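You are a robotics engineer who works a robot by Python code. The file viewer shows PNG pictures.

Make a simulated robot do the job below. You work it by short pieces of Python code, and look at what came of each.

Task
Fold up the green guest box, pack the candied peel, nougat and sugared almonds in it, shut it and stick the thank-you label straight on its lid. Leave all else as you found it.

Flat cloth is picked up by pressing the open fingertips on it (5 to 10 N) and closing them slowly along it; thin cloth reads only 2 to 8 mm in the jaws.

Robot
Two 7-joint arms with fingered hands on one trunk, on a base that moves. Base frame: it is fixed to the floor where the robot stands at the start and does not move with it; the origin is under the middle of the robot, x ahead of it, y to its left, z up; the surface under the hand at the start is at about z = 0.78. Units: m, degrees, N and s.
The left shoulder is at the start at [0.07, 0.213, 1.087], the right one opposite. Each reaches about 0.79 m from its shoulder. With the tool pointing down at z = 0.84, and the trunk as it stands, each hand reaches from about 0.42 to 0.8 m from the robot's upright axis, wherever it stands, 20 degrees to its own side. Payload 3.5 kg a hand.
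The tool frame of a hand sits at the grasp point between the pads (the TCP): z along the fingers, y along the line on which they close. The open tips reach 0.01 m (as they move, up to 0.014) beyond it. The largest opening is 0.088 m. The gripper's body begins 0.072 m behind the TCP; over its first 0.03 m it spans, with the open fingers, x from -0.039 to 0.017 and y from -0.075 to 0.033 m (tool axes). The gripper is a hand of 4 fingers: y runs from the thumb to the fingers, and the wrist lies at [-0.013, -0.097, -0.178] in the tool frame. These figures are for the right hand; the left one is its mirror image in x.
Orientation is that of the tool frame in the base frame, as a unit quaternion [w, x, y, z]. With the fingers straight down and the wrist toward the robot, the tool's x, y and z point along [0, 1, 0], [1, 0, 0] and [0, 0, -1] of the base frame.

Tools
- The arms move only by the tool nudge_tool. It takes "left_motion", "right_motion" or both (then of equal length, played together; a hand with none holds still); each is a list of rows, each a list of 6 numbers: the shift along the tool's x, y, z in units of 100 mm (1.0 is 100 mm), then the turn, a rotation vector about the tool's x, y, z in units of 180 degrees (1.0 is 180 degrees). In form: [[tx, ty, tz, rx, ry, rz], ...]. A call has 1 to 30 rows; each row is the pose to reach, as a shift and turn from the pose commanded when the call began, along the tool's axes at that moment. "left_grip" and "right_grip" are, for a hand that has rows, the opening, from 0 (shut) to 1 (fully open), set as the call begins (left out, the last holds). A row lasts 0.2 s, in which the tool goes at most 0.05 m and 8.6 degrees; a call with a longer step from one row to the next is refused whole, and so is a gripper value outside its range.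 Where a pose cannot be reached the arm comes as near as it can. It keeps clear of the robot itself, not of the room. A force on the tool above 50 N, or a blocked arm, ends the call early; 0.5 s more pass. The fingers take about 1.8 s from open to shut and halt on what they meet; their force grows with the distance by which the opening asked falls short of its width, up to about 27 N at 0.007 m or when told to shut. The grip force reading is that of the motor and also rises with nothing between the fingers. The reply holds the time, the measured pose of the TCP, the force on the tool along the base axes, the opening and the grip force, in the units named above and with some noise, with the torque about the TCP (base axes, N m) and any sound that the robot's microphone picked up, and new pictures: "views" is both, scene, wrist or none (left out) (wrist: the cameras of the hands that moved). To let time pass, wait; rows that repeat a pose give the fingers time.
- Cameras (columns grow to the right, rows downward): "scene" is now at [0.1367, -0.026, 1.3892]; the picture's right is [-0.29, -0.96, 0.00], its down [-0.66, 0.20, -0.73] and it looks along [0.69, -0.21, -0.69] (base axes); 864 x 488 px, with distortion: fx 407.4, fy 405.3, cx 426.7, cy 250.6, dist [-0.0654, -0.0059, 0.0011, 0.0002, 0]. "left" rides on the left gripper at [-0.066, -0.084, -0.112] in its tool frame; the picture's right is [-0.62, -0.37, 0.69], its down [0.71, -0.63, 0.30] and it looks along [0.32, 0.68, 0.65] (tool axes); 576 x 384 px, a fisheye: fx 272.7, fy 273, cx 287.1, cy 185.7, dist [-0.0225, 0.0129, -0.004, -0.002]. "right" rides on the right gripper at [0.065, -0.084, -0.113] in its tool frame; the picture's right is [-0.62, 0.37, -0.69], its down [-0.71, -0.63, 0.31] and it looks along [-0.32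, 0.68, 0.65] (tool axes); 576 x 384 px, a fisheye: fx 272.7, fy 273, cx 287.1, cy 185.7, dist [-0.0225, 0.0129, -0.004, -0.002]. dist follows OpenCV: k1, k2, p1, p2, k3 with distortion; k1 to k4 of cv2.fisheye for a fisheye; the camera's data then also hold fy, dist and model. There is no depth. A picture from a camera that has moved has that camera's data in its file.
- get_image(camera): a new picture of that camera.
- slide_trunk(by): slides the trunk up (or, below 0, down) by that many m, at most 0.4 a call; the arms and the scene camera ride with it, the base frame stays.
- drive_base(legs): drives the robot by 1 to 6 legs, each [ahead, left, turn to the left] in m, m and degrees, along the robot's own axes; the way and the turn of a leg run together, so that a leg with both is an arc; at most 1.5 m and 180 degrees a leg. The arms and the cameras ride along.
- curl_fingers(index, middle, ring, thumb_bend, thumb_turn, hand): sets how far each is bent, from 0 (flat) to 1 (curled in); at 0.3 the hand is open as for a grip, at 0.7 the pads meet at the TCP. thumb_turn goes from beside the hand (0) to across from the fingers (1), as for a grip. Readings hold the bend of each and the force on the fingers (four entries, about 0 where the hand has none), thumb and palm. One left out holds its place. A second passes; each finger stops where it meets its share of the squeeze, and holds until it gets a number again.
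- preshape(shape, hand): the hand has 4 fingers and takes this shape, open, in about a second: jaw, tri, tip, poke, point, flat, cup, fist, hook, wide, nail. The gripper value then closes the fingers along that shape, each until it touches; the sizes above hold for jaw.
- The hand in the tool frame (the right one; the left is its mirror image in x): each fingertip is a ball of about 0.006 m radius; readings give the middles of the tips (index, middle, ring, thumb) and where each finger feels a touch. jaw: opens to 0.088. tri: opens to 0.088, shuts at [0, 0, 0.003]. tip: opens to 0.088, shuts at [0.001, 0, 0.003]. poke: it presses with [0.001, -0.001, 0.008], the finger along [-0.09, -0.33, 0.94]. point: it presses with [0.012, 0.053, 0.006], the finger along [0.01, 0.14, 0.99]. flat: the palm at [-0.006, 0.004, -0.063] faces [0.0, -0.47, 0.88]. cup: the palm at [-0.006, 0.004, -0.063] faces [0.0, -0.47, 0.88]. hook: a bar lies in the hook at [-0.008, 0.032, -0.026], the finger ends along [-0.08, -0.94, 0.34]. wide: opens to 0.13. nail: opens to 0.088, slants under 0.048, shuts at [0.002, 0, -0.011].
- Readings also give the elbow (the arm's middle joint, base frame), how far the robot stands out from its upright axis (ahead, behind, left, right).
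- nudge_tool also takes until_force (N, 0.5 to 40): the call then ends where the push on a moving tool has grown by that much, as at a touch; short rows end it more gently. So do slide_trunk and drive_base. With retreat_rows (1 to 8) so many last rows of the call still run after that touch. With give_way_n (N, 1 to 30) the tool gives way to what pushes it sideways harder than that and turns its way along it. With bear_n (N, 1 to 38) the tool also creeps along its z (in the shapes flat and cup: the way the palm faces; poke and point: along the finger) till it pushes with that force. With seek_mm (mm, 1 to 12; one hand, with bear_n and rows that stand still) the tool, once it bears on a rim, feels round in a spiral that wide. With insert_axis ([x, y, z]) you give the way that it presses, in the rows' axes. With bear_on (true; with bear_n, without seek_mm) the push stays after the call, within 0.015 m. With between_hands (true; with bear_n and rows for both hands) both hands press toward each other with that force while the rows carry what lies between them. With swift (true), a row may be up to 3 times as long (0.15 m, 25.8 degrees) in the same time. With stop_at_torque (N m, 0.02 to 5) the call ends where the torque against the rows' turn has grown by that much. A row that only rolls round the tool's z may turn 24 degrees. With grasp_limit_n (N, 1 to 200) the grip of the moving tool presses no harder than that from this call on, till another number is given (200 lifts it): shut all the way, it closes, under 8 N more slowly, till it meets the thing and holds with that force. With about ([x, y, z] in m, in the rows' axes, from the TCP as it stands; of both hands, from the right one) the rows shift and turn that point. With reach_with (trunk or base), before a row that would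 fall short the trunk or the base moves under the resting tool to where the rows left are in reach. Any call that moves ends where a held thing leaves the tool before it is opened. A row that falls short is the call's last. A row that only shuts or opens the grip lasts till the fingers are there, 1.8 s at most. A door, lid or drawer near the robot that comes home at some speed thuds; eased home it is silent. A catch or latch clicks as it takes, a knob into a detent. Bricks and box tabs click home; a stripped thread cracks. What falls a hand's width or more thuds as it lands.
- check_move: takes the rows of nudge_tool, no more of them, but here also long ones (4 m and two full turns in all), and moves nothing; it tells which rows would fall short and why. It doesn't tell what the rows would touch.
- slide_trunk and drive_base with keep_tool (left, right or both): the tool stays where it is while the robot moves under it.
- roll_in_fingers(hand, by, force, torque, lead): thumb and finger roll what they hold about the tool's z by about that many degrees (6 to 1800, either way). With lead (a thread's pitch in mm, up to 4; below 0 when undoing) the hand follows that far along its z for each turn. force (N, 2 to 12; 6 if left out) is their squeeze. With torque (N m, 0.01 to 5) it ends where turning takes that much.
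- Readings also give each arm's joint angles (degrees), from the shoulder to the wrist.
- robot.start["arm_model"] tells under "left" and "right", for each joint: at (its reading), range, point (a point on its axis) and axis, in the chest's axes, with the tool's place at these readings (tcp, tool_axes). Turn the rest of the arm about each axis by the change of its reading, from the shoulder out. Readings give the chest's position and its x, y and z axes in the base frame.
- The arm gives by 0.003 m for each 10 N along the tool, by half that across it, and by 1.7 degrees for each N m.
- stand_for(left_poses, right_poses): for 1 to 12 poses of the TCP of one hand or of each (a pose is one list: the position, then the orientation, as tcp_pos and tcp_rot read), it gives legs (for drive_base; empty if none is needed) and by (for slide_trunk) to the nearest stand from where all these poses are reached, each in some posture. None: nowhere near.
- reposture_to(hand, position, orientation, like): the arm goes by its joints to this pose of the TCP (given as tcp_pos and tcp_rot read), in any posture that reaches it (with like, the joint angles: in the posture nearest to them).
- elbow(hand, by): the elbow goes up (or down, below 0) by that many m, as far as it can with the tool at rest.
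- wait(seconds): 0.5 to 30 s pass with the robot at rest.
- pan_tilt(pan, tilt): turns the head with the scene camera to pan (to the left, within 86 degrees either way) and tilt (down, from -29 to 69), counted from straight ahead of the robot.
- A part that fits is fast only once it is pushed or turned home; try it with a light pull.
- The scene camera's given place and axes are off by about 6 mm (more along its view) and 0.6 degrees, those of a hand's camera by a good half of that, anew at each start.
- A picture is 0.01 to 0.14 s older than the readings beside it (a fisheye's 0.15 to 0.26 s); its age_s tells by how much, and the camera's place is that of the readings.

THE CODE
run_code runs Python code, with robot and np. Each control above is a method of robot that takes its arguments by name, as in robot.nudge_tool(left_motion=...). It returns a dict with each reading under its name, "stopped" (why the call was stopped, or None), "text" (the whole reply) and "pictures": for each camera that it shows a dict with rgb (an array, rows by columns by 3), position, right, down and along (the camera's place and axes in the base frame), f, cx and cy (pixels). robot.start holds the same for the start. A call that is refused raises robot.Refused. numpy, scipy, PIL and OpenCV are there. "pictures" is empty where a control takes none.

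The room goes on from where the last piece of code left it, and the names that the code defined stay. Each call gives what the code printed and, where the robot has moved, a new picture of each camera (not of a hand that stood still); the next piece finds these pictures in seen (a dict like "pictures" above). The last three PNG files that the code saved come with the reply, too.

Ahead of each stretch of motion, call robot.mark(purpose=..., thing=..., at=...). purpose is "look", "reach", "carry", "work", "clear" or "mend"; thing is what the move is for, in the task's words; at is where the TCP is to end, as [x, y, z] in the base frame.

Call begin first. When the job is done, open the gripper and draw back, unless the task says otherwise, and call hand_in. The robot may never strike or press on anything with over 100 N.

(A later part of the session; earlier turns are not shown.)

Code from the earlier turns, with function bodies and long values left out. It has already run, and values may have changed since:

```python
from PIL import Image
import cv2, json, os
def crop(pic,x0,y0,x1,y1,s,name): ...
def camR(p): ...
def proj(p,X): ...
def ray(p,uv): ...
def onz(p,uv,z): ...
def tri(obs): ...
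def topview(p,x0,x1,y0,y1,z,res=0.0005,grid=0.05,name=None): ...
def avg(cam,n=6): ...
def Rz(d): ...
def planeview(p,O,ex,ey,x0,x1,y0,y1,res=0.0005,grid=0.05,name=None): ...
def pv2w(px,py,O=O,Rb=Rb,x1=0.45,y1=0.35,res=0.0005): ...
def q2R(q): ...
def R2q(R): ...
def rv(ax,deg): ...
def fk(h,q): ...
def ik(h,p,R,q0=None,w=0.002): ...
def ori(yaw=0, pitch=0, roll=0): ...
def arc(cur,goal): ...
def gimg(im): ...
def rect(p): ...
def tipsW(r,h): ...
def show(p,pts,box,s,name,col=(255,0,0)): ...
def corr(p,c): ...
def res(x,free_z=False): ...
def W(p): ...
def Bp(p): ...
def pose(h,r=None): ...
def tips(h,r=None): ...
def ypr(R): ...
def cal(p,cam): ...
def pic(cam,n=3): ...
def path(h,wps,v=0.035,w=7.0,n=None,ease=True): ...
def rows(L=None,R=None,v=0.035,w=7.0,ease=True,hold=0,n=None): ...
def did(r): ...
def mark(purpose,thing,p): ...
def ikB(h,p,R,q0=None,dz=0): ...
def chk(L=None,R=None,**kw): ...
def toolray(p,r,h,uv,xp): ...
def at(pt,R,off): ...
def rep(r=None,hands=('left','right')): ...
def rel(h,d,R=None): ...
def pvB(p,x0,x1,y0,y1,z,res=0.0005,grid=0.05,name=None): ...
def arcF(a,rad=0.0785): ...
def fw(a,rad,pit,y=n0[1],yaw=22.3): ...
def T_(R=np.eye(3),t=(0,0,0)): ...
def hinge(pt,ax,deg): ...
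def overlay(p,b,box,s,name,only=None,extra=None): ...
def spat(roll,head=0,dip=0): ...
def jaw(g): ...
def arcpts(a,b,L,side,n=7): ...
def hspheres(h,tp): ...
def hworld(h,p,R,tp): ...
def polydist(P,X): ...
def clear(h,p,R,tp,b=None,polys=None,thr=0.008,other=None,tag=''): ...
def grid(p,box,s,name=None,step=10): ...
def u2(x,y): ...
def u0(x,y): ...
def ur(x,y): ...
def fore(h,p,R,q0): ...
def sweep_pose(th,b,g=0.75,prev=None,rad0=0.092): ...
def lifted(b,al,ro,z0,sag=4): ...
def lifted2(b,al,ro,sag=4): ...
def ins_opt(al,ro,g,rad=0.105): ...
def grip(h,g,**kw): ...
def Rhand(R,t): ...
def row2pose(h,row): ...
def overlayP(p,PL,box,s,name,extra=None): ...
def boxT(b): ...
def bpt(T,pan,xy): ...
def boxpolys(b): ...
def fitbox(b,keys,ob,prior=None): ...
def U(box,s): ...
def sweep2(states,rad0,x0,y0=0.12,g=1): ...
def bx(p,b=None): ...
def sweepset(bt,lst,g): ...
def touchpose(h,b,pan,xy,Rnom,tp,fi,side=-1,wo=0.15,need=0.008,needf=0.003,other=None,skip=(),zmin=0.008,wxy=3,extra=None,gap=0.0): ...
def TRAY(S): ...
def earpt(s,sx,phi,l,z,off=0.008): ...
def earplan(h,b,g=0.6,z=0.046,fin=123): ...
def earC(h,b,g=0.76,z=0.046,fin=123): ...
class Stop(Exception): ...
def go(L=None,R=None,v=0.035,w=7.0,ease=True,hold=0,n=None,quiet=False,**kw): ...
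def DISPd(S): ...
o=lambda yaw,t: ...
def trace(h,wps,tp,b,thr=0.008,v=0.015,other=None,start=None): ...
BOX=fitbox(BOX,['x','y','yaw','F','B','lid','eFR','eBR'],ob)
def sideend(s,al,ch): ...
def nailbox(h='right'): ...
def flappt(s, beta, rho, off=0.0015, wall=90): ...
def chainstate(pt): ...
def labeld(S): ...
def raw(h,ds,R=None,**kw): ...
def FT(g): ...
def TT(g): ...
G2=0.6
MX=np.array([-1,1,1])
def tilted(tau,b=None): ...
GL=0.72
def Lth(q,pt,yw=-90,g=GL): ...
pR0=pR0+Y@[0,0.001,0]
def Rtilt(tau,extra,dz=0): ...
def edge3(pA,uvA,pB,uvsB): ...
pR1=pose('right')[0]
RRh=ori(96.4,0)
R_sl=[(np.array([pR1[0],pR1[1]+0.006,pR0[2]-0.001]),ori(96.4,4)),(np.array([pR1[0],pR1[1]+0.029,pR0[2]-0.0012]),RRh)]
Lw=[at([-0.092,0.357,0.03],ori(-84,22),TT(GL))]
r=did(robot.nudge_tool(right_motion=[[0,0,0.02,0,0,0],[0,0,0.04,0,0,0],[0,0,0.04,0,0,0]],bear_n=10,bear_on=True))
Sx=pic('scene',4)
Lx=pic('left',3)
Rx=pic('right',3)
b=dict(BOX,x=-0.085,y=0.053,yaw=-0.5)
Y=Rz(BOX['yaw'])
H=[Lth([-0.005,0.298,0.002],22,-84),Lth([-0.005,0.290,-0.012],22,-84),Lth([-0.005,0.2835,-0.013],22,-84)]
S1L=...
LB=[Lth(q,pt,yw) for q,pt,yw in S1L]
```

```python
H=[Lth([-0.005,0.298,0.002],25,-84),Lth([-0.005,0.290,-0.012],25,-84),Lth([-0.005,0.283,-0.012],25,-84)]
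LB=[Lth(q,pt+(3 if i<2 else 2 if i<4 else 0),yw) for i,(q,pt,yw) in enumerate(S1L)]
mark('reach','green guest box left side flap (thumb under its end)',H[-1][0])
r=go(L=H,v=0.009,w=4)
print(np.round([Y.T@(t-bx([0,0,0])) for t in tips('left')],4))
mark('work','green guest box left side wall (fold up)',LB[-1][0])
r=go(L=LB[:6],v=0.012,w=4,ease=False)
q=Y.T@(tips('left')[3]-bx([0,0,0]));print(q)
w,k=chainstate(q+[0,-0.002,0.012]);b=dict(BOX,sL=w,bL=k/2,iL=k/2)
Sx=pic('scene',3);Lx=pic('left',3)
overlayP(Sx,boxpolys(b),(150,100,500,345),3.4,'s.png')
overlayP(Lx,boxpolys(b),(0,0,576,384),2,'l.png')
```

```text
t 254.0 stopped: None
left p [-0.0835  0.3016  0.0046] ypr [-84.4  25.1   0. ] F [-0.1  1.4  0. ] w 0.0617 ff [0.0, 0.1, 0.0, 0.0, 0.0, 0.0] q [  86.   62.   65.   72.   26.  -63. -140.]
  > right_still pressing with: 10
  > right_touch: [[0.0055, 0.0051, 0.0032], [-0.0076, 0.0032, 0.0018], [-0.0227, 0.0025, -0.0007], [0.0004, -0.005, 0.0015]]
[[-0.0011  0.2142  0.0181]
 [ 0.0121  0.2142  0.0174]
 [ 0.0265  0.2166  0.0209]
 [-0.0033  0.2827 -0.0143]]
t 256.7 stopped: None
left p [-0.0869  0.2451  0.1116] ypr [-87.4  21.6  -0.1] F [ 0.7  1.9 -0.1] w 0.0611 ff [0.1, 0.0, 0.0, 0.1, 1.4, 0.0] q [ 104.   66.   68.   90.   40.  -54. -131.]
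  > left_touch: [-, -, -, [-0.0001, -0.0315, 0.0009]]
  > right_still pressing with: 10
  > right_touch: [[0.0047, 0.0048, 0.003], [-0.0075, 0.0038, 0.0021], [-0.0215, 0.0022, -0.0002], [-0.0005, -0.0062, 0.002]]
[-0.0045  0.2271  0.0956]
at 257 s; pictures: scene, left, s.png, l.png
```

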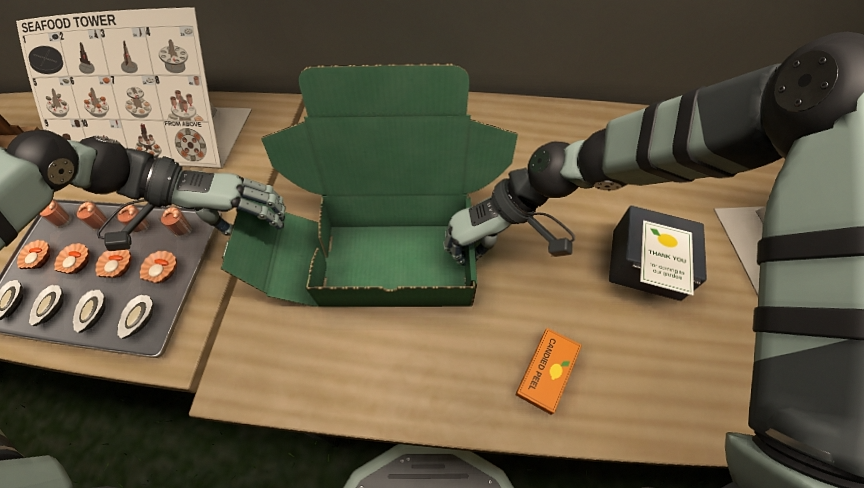

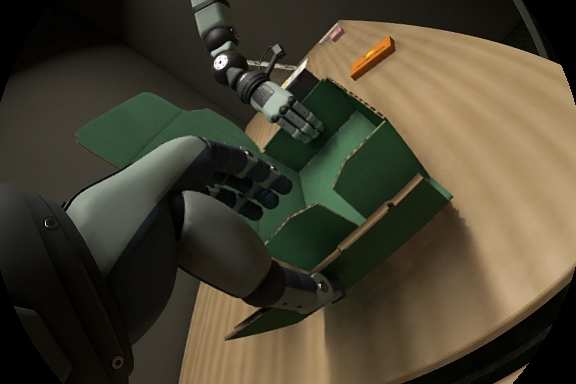

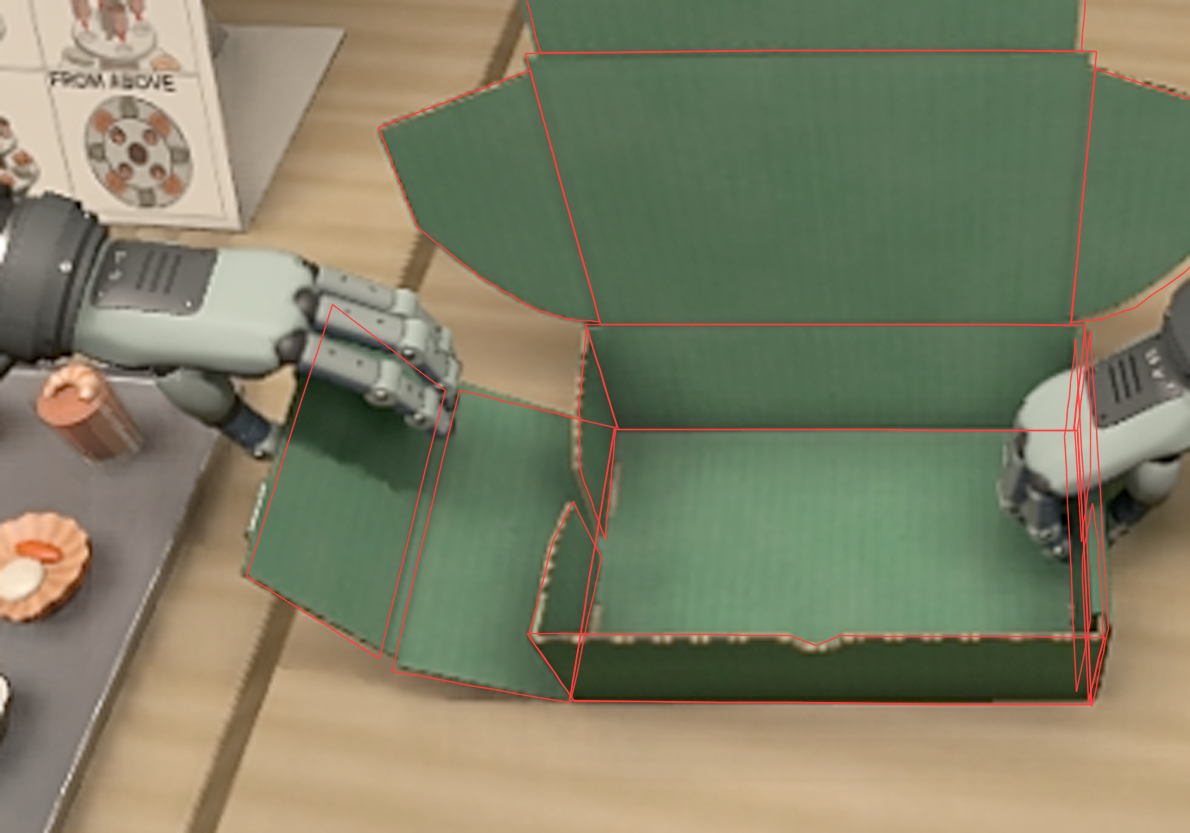

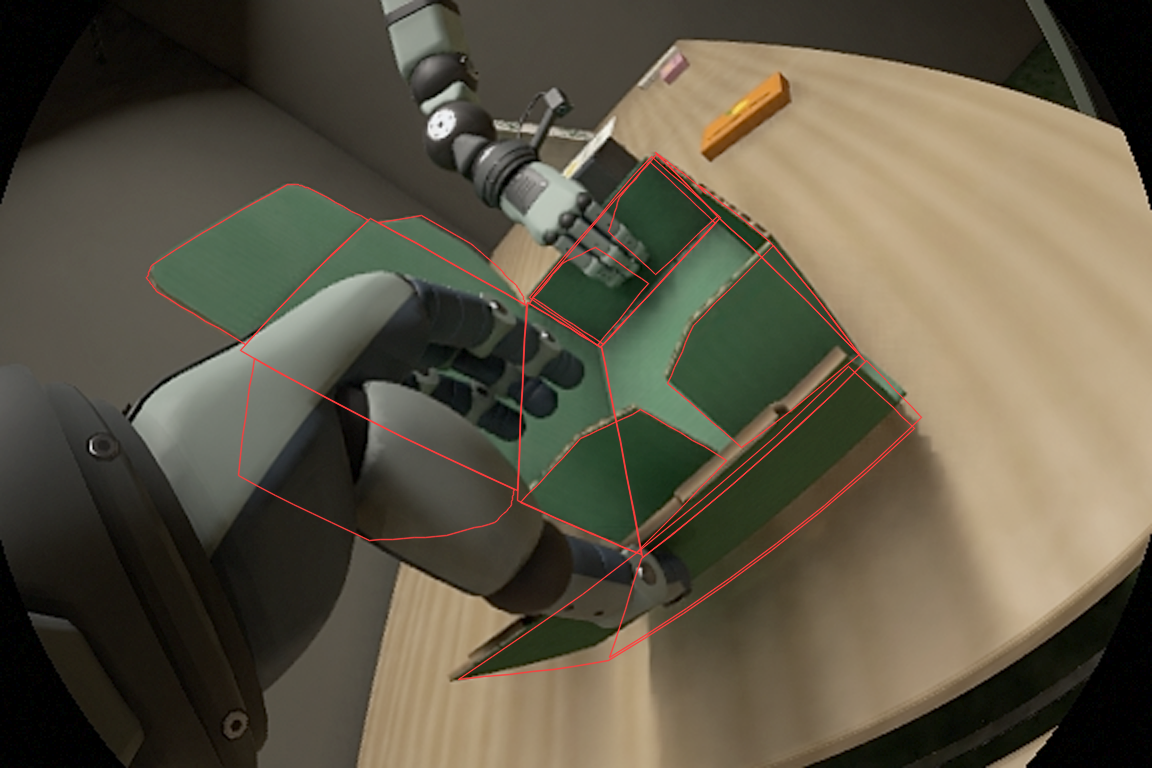

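```python
r=go(L=LB[6:11],v=0.012,w=4,ease=False)
r=go(L=LB[11:],v=0.011,w=4,ease=False,hold=3)
rep(r,['right'])
q=Y.T@(tips('left')[3]-bx([0,0,0]));print(q)
b=dict(BOX,sL=88,bL=57,iL=57)
Sx=pic('scene',3);Lx=pic('left',3);Rx=pic('right',3)
overlayP(Sx,boxpolys(b),(180,100,530,345),3.4,'s.png')
overlayP(Lx,boxpolys(b),(0,0,576,384),2,'l.png')
```

```text
t 260.0 stopped: None
left p [-0.0904  0.0943  0.1419] ypr [-90.7  11.9   0.1] F [-0.3  2.1  0.2] w 0.0619 ff [0.1, 0.0, 0.1, 0.1, 2.0, 0.1] q [ 106.   49.   76.  102.   39.  -34. -110.]
  > left_touch: [-, -, -, [0.0002, -0.0368, 0.0064]]
  > right_still pressing with: 10
  > right_touch: [[0.005, 0.0048, 0.0027], [-0.0077, 0.0033, 0.0025], [-0.0219, 0.0018, -0.0004], [0.0, -0.0057, 0.0021]]
t 262.5 stopped: None
left p [-0.0904  0.0752  0.0687] ypr [-90.3   4.1   0.3] F [-1.  -1.2  1.6] w 0.061 ff [0.0, 0.1, 0.1, 0.0, 1.9, 0.0] q [  99.   41.   73.  101.   40.  -24. -112.]
  > left_mean force: [-0.58, -0.55, 2.14]
  > left_touch: [-, -, -, [-0.0029, -0.042, 0.0093]]
  > right_mean force: [-1.47, -0.44, 9.16]
  > right_still pressing with: 10
  > right_touch: [[0.0064, 0.0049, 0.0033], [-0.0085, 0.0047, 0.0024], [-0.022, 0.0028, -0.0013], [-0.0002, -0.0055, 0.0023]]
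t 262.5 stopped: None
right p [-0.0915 -0.0645  0.0333] ypr [96.3  0.6 -0.2] F [-1.2 -1.   9.3] w 0.0038 ff [20.9, 5.4, 1.3, 0.1, 28.1, 0.0] q [121.  12.  16.  98. -19. -28. -89.]
  > left_mean force: [-0.58, -0.55, 2.14]
  > left_touch: [-, -, -, [-0.0029, -0.042, 0.0093]]
  > right_mean force: [-1.47, -0.44, 9.16]
  > right_still pressing with: 10
  > right_touch: [[0.0064, 0.0049, 0.0033], [-0.0085, 0.0047, 0.0024], [-0.022, 0.0028, -0.0013], [-0.0002, -0.0055, 0.0023]]
[-0.0051  0.0597  0.0635]
at 263 s; pictures: scene, left, s.png, l.png
```

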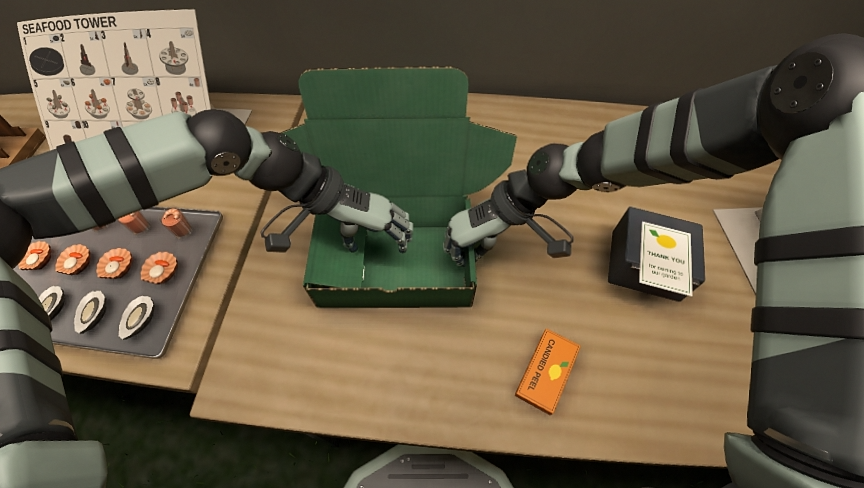

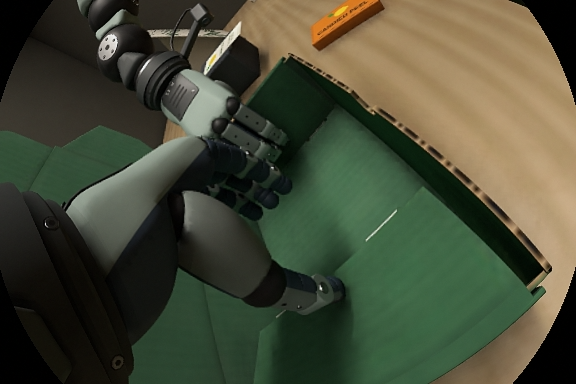

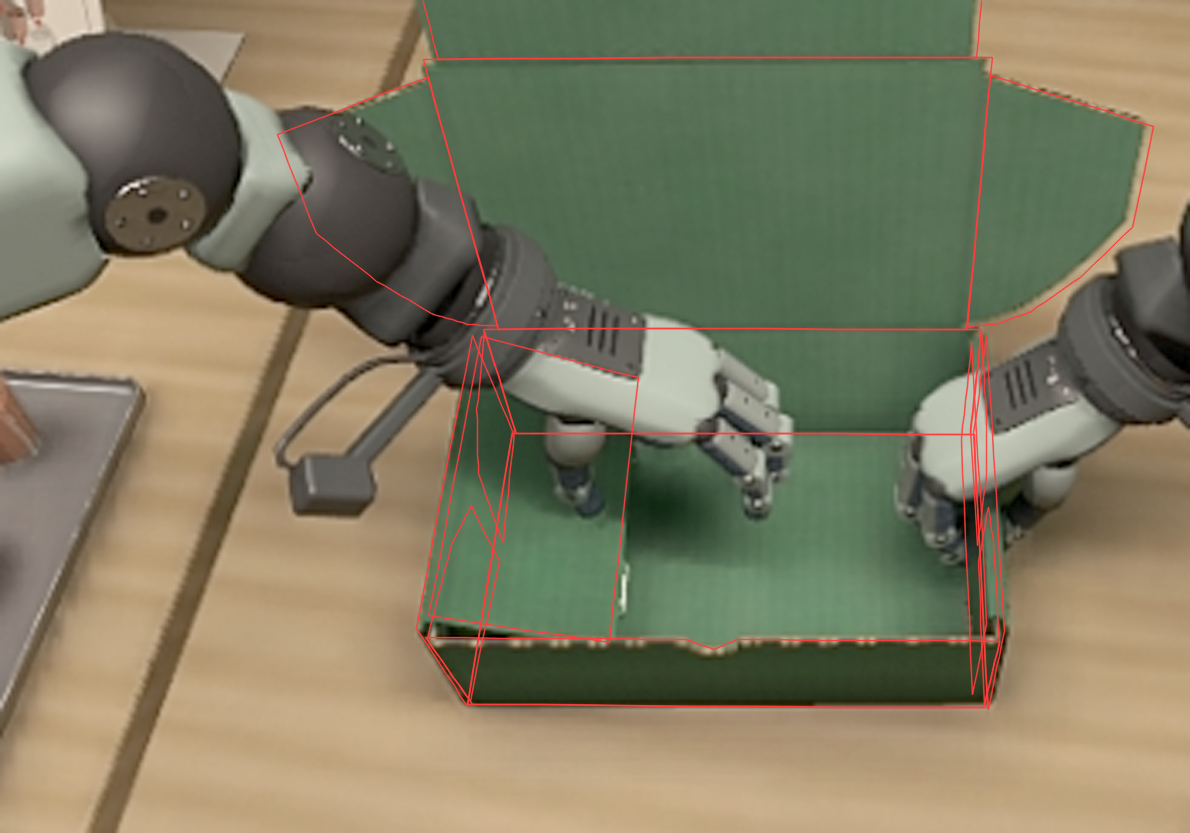

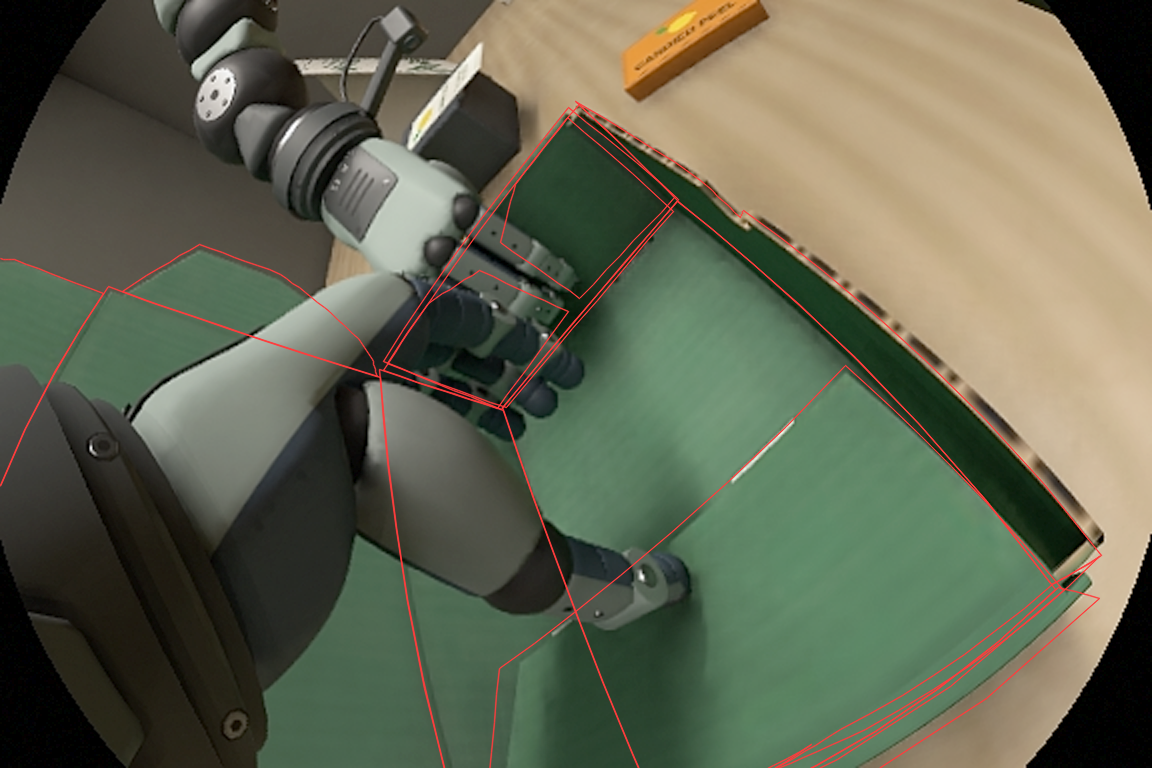

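```python
def Lf(q,pt,g=G2,yw=-90): return at(bx(q),Y@ori(yw,pt),FT(g)*MX)
back=[Lth(flappt(1,b_,0.058,0.007,wl)+[-0.005,0,0],pt) for b_,wl,pt in [(95,87,8),(72,83,13),(62,73,18),(58,62,22)]]
over=[Lf([0,0.105,0.168],22,GL),Lf([0,0.138,0.158],22,GL),Lf([0,0.147,0.132],22,GL)]
BOX.update(sL=62,bL=30,iL=30)
trace('left',over,jaw(GL),BOX,thr=0.012,start=back[-1])
chk(L=back+over)
mark('reach','green guest box left side flap (pinch across the wall)',over[-1][0])
r=go(L=back+over,v=0.022,w=6)
Sx=pic('scene',3);Lx=pic('left',3)
overlayP(Sx,boxpolys(BOX),(180,100,530,345),3.4,'s.png')
overlayP(Lx,boxpolys(BOX),(0,0,576,384),2,'l.png')
```

```text
0.25 left thbT-iL 11
0.50 left 
0.75 left 
1.00 left 
1.25 left 
1.50 left 
1.75 left 
2.00 left 
2.25 left 
2.50 left 
2.75 left 
3.00 left 
every row is in reach
t 265.6 stopped: None
left p [-0.0929  0.2373  0.1197] ypr [-90.4  22.   -0.1] F [ 0.4  0.1 -0.3] w 0.0628 ff [0.0, 0.1, 0.0, 0.0, 0.1, 0.0] q [ 106.   64.   66.   90.   40.  -56. -132.]
  > right_still pressing with: 10
  > right_touch: [[0.0058, 0.0052, 0.0031], [-0.0081, 0.0046, 0.0011], [-0.0224, 0.0026, 0.0001], [-0.0009, -0.0047, 0.0013]]
at 266 s; pictures: scene, left, s.png, l.png
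```

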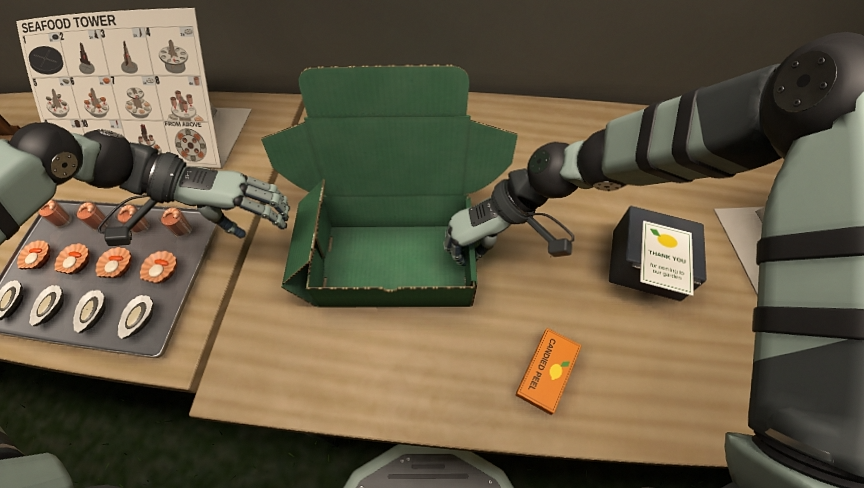

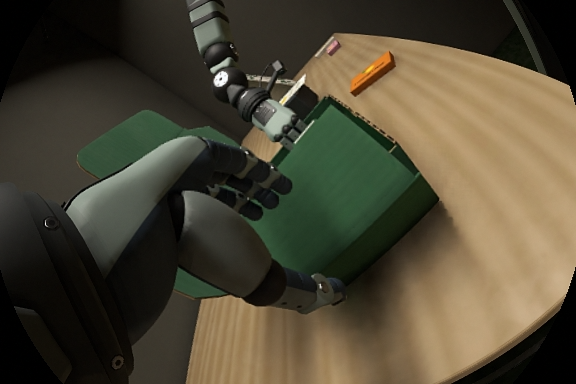

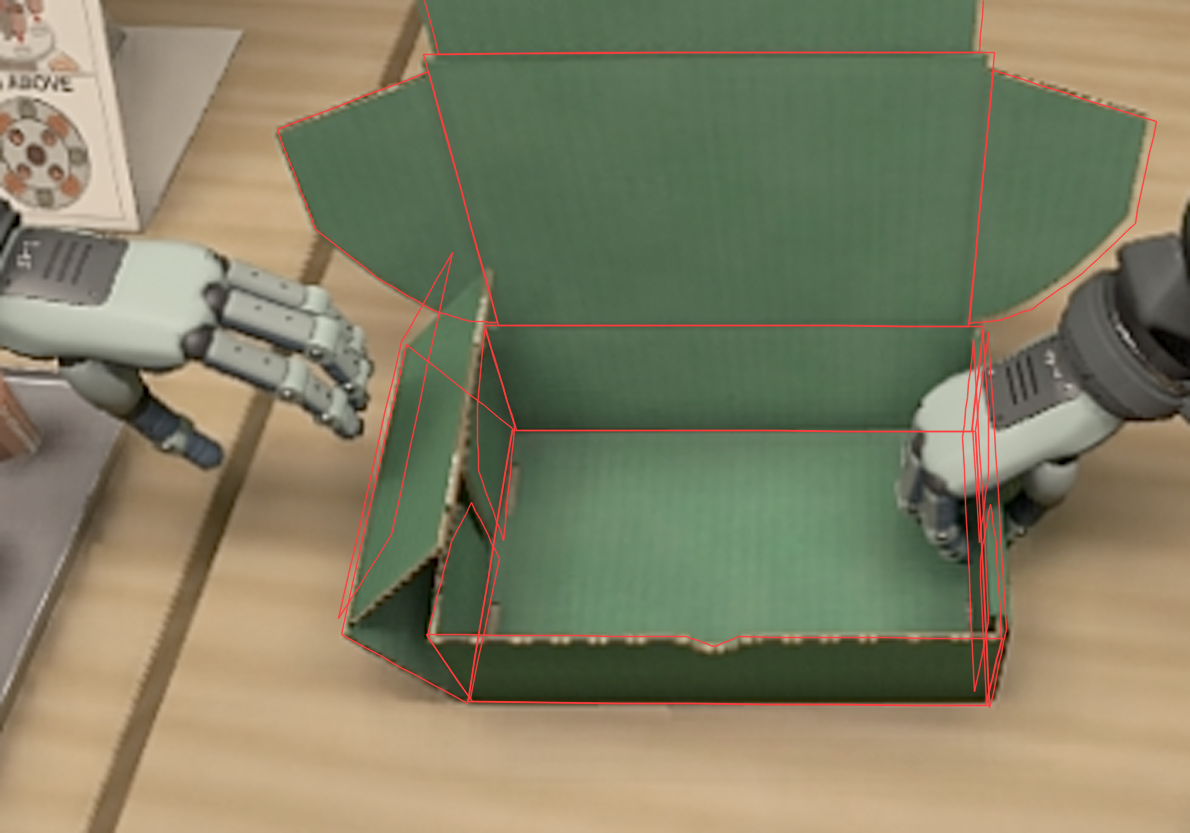

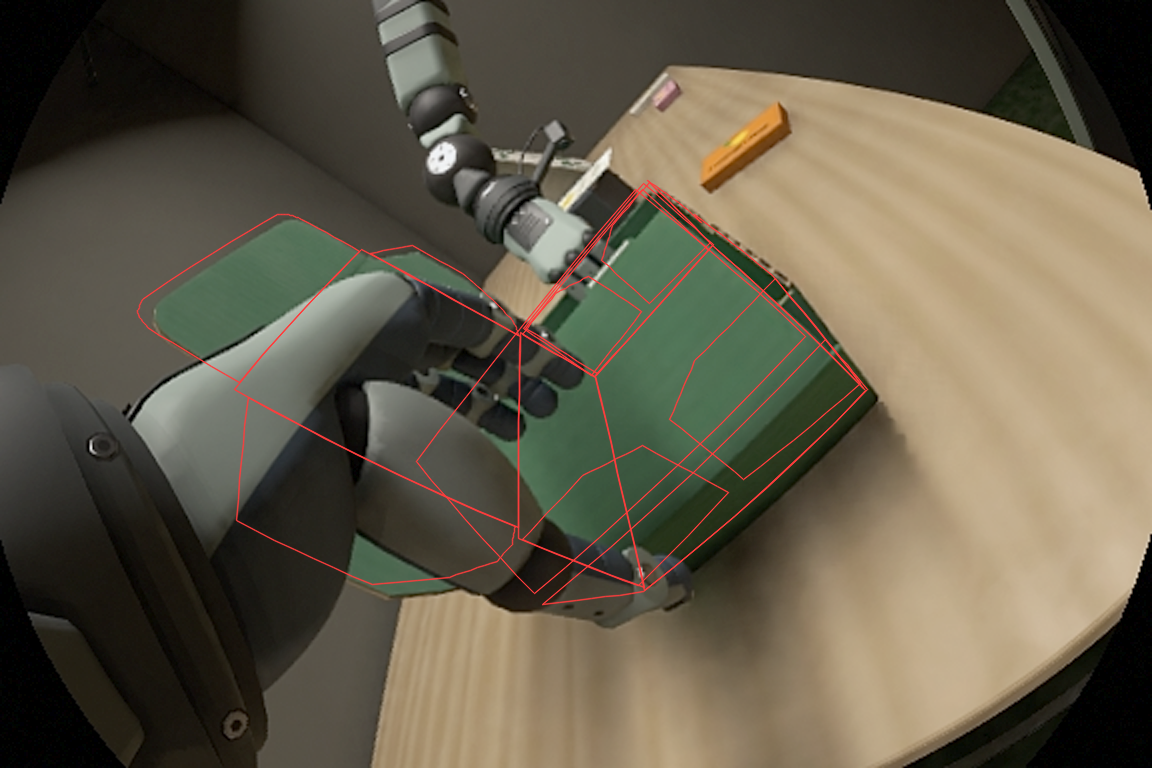

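```python
S2L=[(64,72,0.048,0.010,22),(77,72,0.048,0.0075,22),(88,76,0.047,0.0075,22),(90,90,0.046,0.0075,20),(90,108,0.046,0.0075,17),(90,126,0.047,0.0075,13)]
WL=[Lf(flappt(1,b_,rho,off,wl),pt) for wl,b_,rho,off,pt in S2L]
PfinL=(bx([-0.009,0.1175,0.0365]),Y@ori(-90,0))
mark('work','green guest box left side flap (roll it in)',PfinL[0])
r=go(L=WL,v=0.014,w=5,left_grip=G2,grasp_limit_n=200,ease=False)
print(np.round([Y.T@(t-bx([0,0,0])) for t in tips('left')],4))
r=go(L=[(bx([-0.009,0.104,0.048]),Y@ori(-90,9)),(bx([-0.009,0.108,0.041]),Y@ori(-90,5))],n=6,ease=False,left_grip=0.36)
print(np.round([Y.T@(t-bx([0,0,0])) for t in tips('left')],4));rep(r,['right'])
Rx=pic('right',3);overlayP(Rx,boxpolys(dict(BOX,sL=90,bL=76,iL=76)),(240,0,460,170),5,'r.png')
```

```text
t 267.9 stopped: None
left p [-0.0944  0.155   0.0576] ypr [-90.9  13.1  -0.1] F [-0.1 -0.9  2.4] w 0.0541 ff [0.9, 1.1, 0.0, 0.1, 0.0, 0.0] q [  99.   55.   68.   98.   34.  -37. -124.]
  > left_touch: [[-0.0047, 0.0307, 0.0074], [0.0091, 0.0324, 0.009], -, -]
  > right_still pressing with: 10
  > right_touch: [[0.0067, 0.005, 0.003], [-0.0085, 0.0046, 0.0022], [-0.0218, 0.0024, -0.0004], [0.0006, -0.0053, 0.0028]]
[[-0.0145  0.0689  0.0625]
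 [-0.0011  0.0687  0.0625]
 [ 0.0135  0.0693  0.0641]
 [-0.009   0.1338  0.0475]]
t 269.6 stopped: None
left p [-0.0932  0.1608  0.0432] ypr [-90.3   5.1  -0.3] F [-1.3 -0.9  0.9] w 0.035 ff [2.2, 0.6, 0.1, 0.0, 1.7, 0.1] q [ 101.   51.   65.   99.   39.  -32. -123.]
  > left_touch: [[-0.0047, 0.0198, 0.0053], [0.0096, 0.0202, 0.0048], -, [-0.0003, -0.0137, 0.0022]]
  > right_still pressing with: 10
  > right_touch: [[0.0061, 0.005, 0.0031], [-0.0091, 0.004, 0.0015], [-0.0219, 0.0025, 0.0002], [0.0001, -0.0053, 0.0024]]
[[-0.0139  0.0837  0.0424]
 [ 0.0006  0.0839  0.0423]
 [ 0.015   0.0814  0.0459]
 [-0.0092  0.1274  0.0393]]
t 269.6 stopped: None
right p [-0.0914 -0.0643  0.0333] ypr [96.4  0.5 -0.4] F [-0.9 -0.5  8.8] w 0.0033 ff [20.6, 5.5, 1.0, 0.0, 27.8, 0.0] q [122.  12.  16.  98. -19. -28. -88.]
  > left_touch: [[-0.0047, 0.0198, 0.0053], [0.0096, 0.0202, 0.0048], -, [-0.0003, -0.0137, 0.0022]]
  > right_still pressing with: 10
  > right_touch: [[0.0061, 0.005, 0.0031], [-0.0091, 0.004, 0.0015], [-0.0219, 0.0025, 0.0002], [0.0001, -0.0053, 0.0024]]
at 270 s; pictures: scene, left, r.png
```

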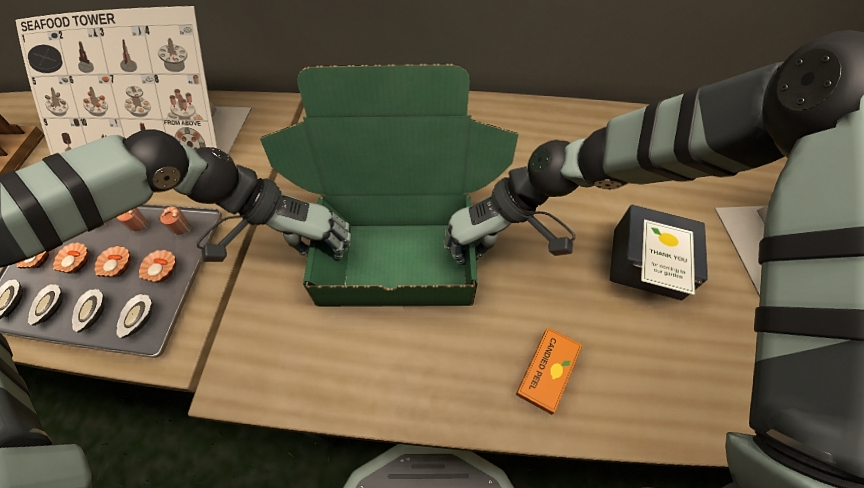

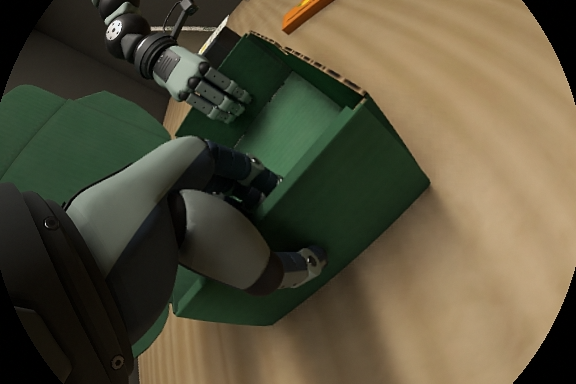

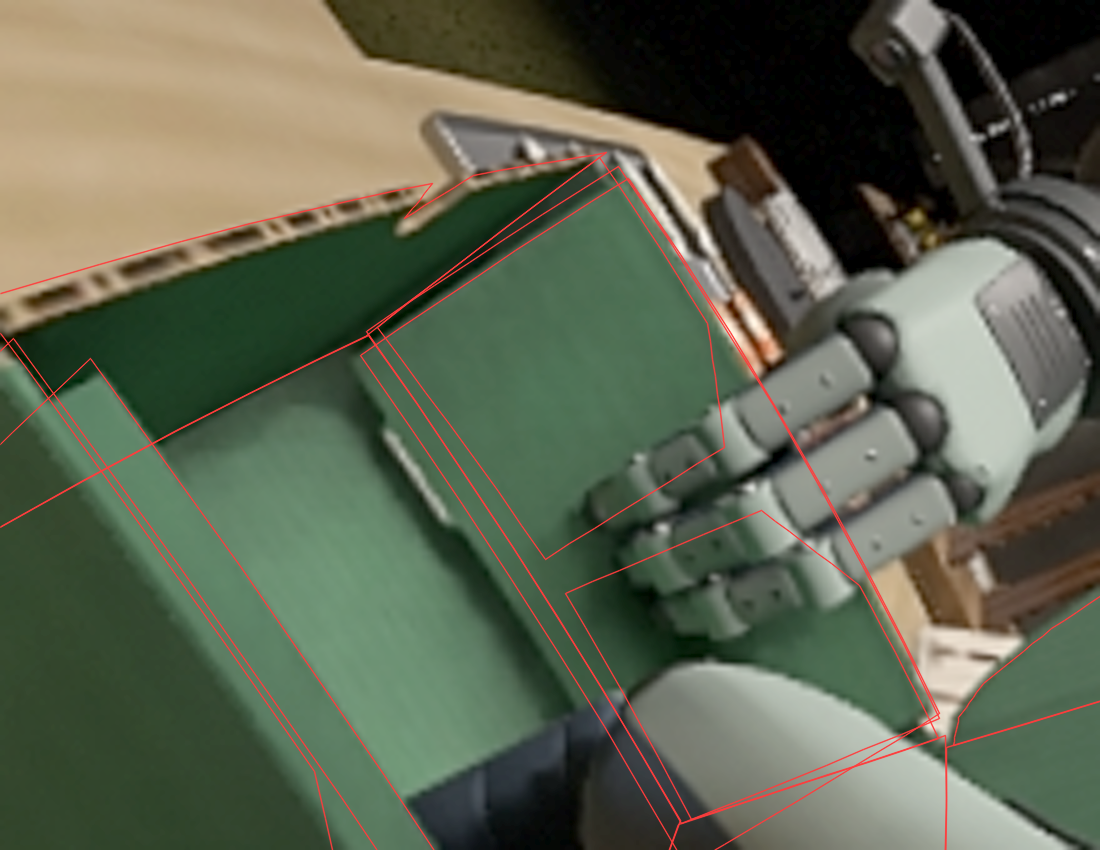

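```python
r=go(L=[PfinL],n=4,ease=False,hold=7,left_grip=0.0)
print(np.round([Y.T@(t-bx([0,0,0])) for t in tips('left')],4));rep(r,['right'])
print([ln for ln in r['text'].split('\n') if not ln.startswith(('left_','right_'))])
def zoom(p,box,s,name,gam=0.55,gain=300):
    c=p['rgb'][box[1]:box[3],box[0]:box[2]];c=cv2.resize(c,None,fx=s,fy=s,interpolation=cv2.INTER_CUBIC);Image.fromarray(np.clip((c/255.)**gam*gain,0,255).astype(np.uint8)).save(name)
Rx=pic('right',8);zoom(Rx,(290,40,410,160),8,'r.png')
Sx=pic('scene',6);zoom(Sx,(290,180,500,320),5,'s.png',0.7,260)
```

```text
t 272.7 stopped: None
left p [-0.0931  0.1686  0.0409] ypr [-91.    0.6   0.6] F [-0.1 -4.5  7.6] w 0.0203 ff [15.8, 8.6, 2.4, 0.0, 21.0, 0.0] q [ 104.   50.   63.   99.   41.  -29. -123.]
  > left_mean force: [-1.66, -4.3, 7.92]
  > left_touch: [[-0.0062, 0.0138, 0.0041], [0.0093, 0.0138, 0.0053], [0.0231, 0.0131, 0.0016], [0.0011, -0.0083, 0.0016]]
  > right_mean force: [0.01, 0.2, 9.13]
  > right_still pressing with: 10
  > right_touch: [[0.0061, 0.0059, 0.0028], [-0.0081, 0.0045, 0.0019], [-0.0222, 0.0018, 0.0005], [0.0005, -0.0055, 0.0014]]
[[-0.0154  0.0989  0.0381]
 [ 0.0006  0.0982  0.0394]
 [ 0.0138  0.099   0.0409]
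 [-0.009   0.1273  0.0392]]
t 272.7 stopped: None
right p [-0.0912 -0.0643  0.0331] ypr [96.3  0.5 -0.4] F [0.5 0.2 8.9] w 0.0037 ff [20.9, 5.4, 1.1, 0.0, 27.2, 0.0] q [122.  12.  16.  98. -19. -28. -88.]
  > left_mean force: [-1.66, -4.3, 7.92]
  > left_touch: [[-0.0062, 0.0138, 0.0041], [0.0093, 0.0138, 0.0053], [0.0231, 0.0131, 0.0016], [0.0011, -0.0083, 0.0016]]
  > right_mean force: [0.01, 0.2, 9.13]
  > right_still pressing with: 10
  > right_touch: [[0.0061, 0.0059, 0.0028], [-0.0081, 0.0045, 0.0019], [-0.0222, 0.0018, 0.0005], [0.0005, -0.0055, 0.0014]]
['time_s: 272.7', "left joints allow a turn about the tool's z of: [110.0, -310.0]", 'trunk travel left (down, up): [-0.65, 0.19]', 'robot x, y, heading: [0.368, 0.1952, -16.7]', 'stands out: [0.527, 0.265, 0.497, 0.332]', 'chest position: [0.3655, 0.1955, 1.0871]', 'chest axes: [[0.9585, -0.2852, -0.0016], [0.2852, 0.9585, 0.0003], [0.0014, -0.0007, 1.0]]', 'head pan, tilt: [0.1, 58.1]']
at 273 s; pictures: scene, left, r.png, s.png
```

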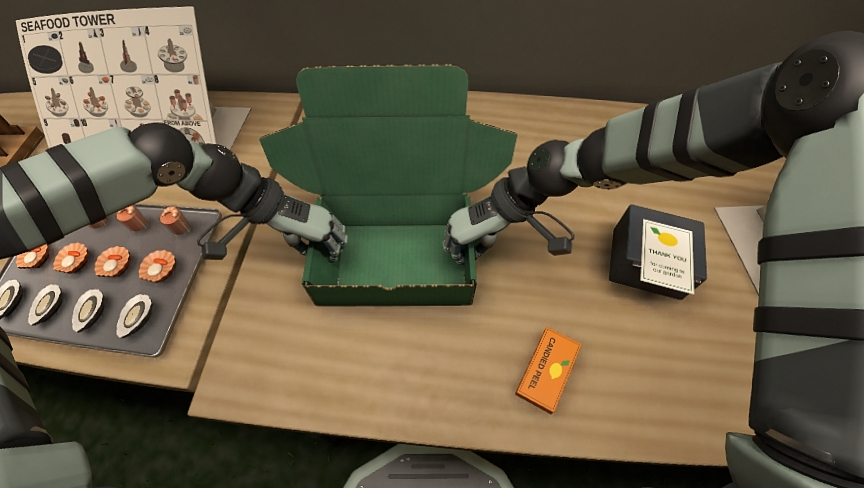

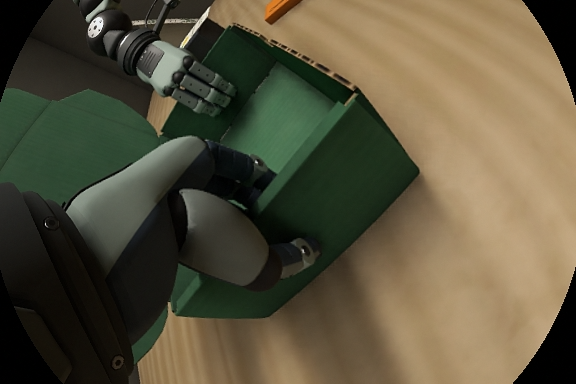

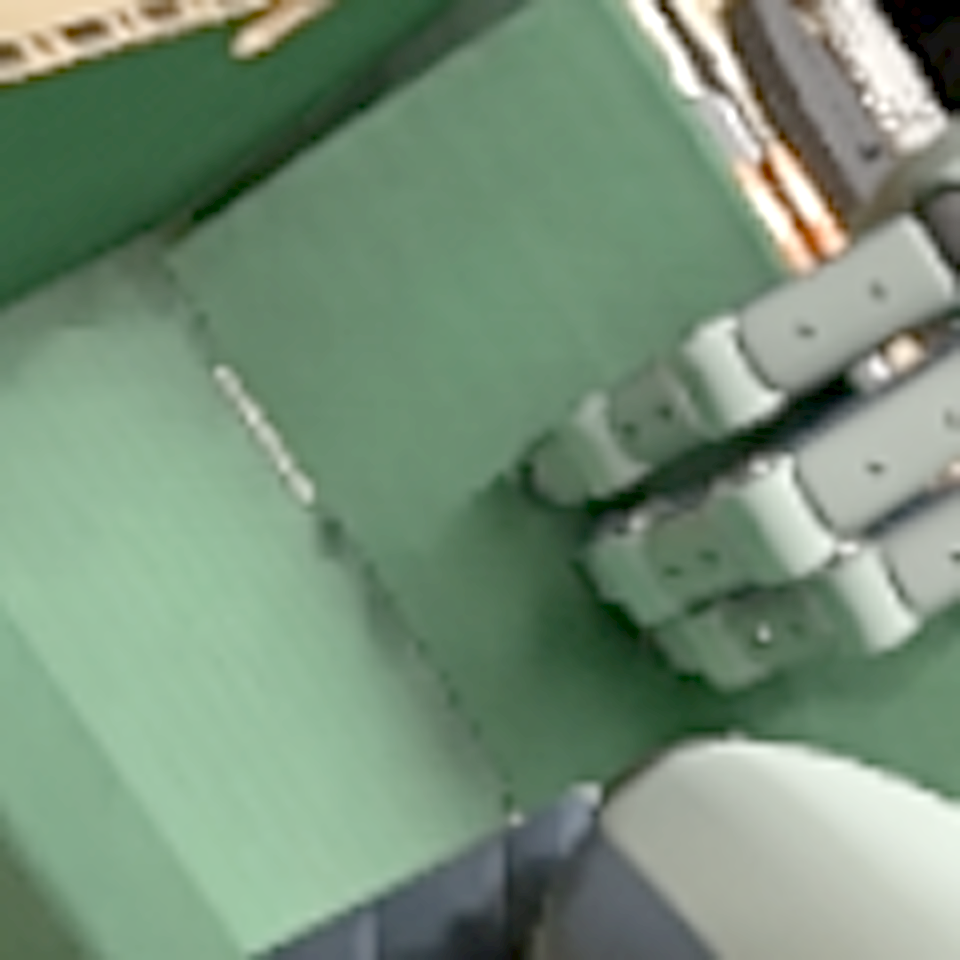

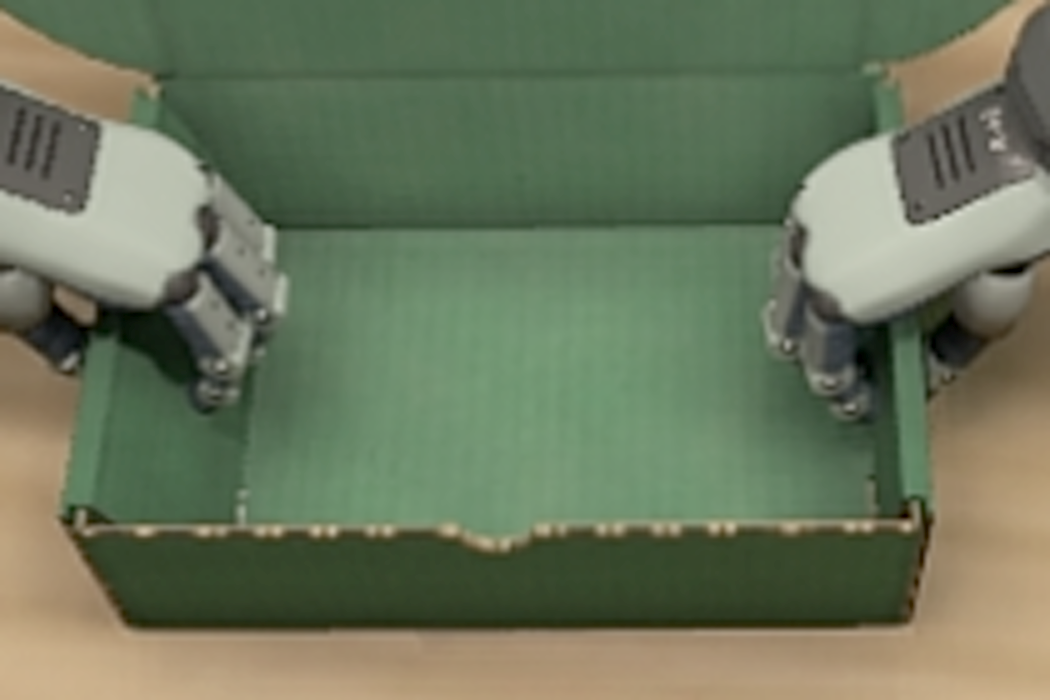

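```python
def rawp(h,dl,R=None,**kw):
    # rows of (shift in B, turn about tool axes in degrees), from the commanded pose
    R=pose(h)[1] if R is None else R
    rw=[list(map(float,np.r_[R.T@np.asarray(d)/0.1,np.asarray(a,float)/180])) for d,a in dl]
    r=did(robot.nudge_tool(**{h+'_motion':rw},**kw));rep(r,[h]);return r
mark('mend','green guest box left side flap (seat the tabs)',pose('left')[0])
dl=[([0,-0.0003*i,0.0012*i],[-1.2*i,0,0]) for i in range(1,5)];dl+=[dl[-1]]*3
r=rawp('left',dl)
print(np.round([Y.T@(t-bx([0,0,0])) for t in tips('left')],4))
Rx=pic('right',8);zoom(Rx,(290,40,410,160),8,'r.png')
Sx=pic('scene',6);zoom(Sx,(290,180,500,320),5,'s.png',0.7,260)
```

```text
t 274.2 stopped: None
left p [-0.094   0.1699  0.0404] ypr [-91.    4.2   0.3] F [-0.5 -2.2  1.2] w 0.0186 ff [12.9, 5.8, 2.7, 0.1, 19.2, 0.0] q [ 102.   52.   64.   99.   39.  -32. -124.]
  > left_mean force: [-1.17, -3.03, 1.03]
  > left_touch: [[-0.006, 0.0119, 0.0025], [0.0096, 0.0114, 0.0028], [0.0226, 0.0113, 0.0002], [-0.0006, -0.007, 0.0014]]
  > right_mean force: [-0.76, -0.15, 9.46]
  > right_still pressing with: 10
  > right_touch: [[0.0058, 0.0045, 0.0024], [-0.0086, 0.0041, 0.0022], [-0.0222, 0.0022, -0.0007], [0.0, -0.0046, 0.0021]]
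[[-0.0161  0.102   0.0381]
 [ 0.0002  0.101   0.0392]
 [ 0.0132  0.1013  0.0422]
 [-0.0095  0.1269  0.0384]]
at 276 s; pictures: scene, left, r.png, s.png
```

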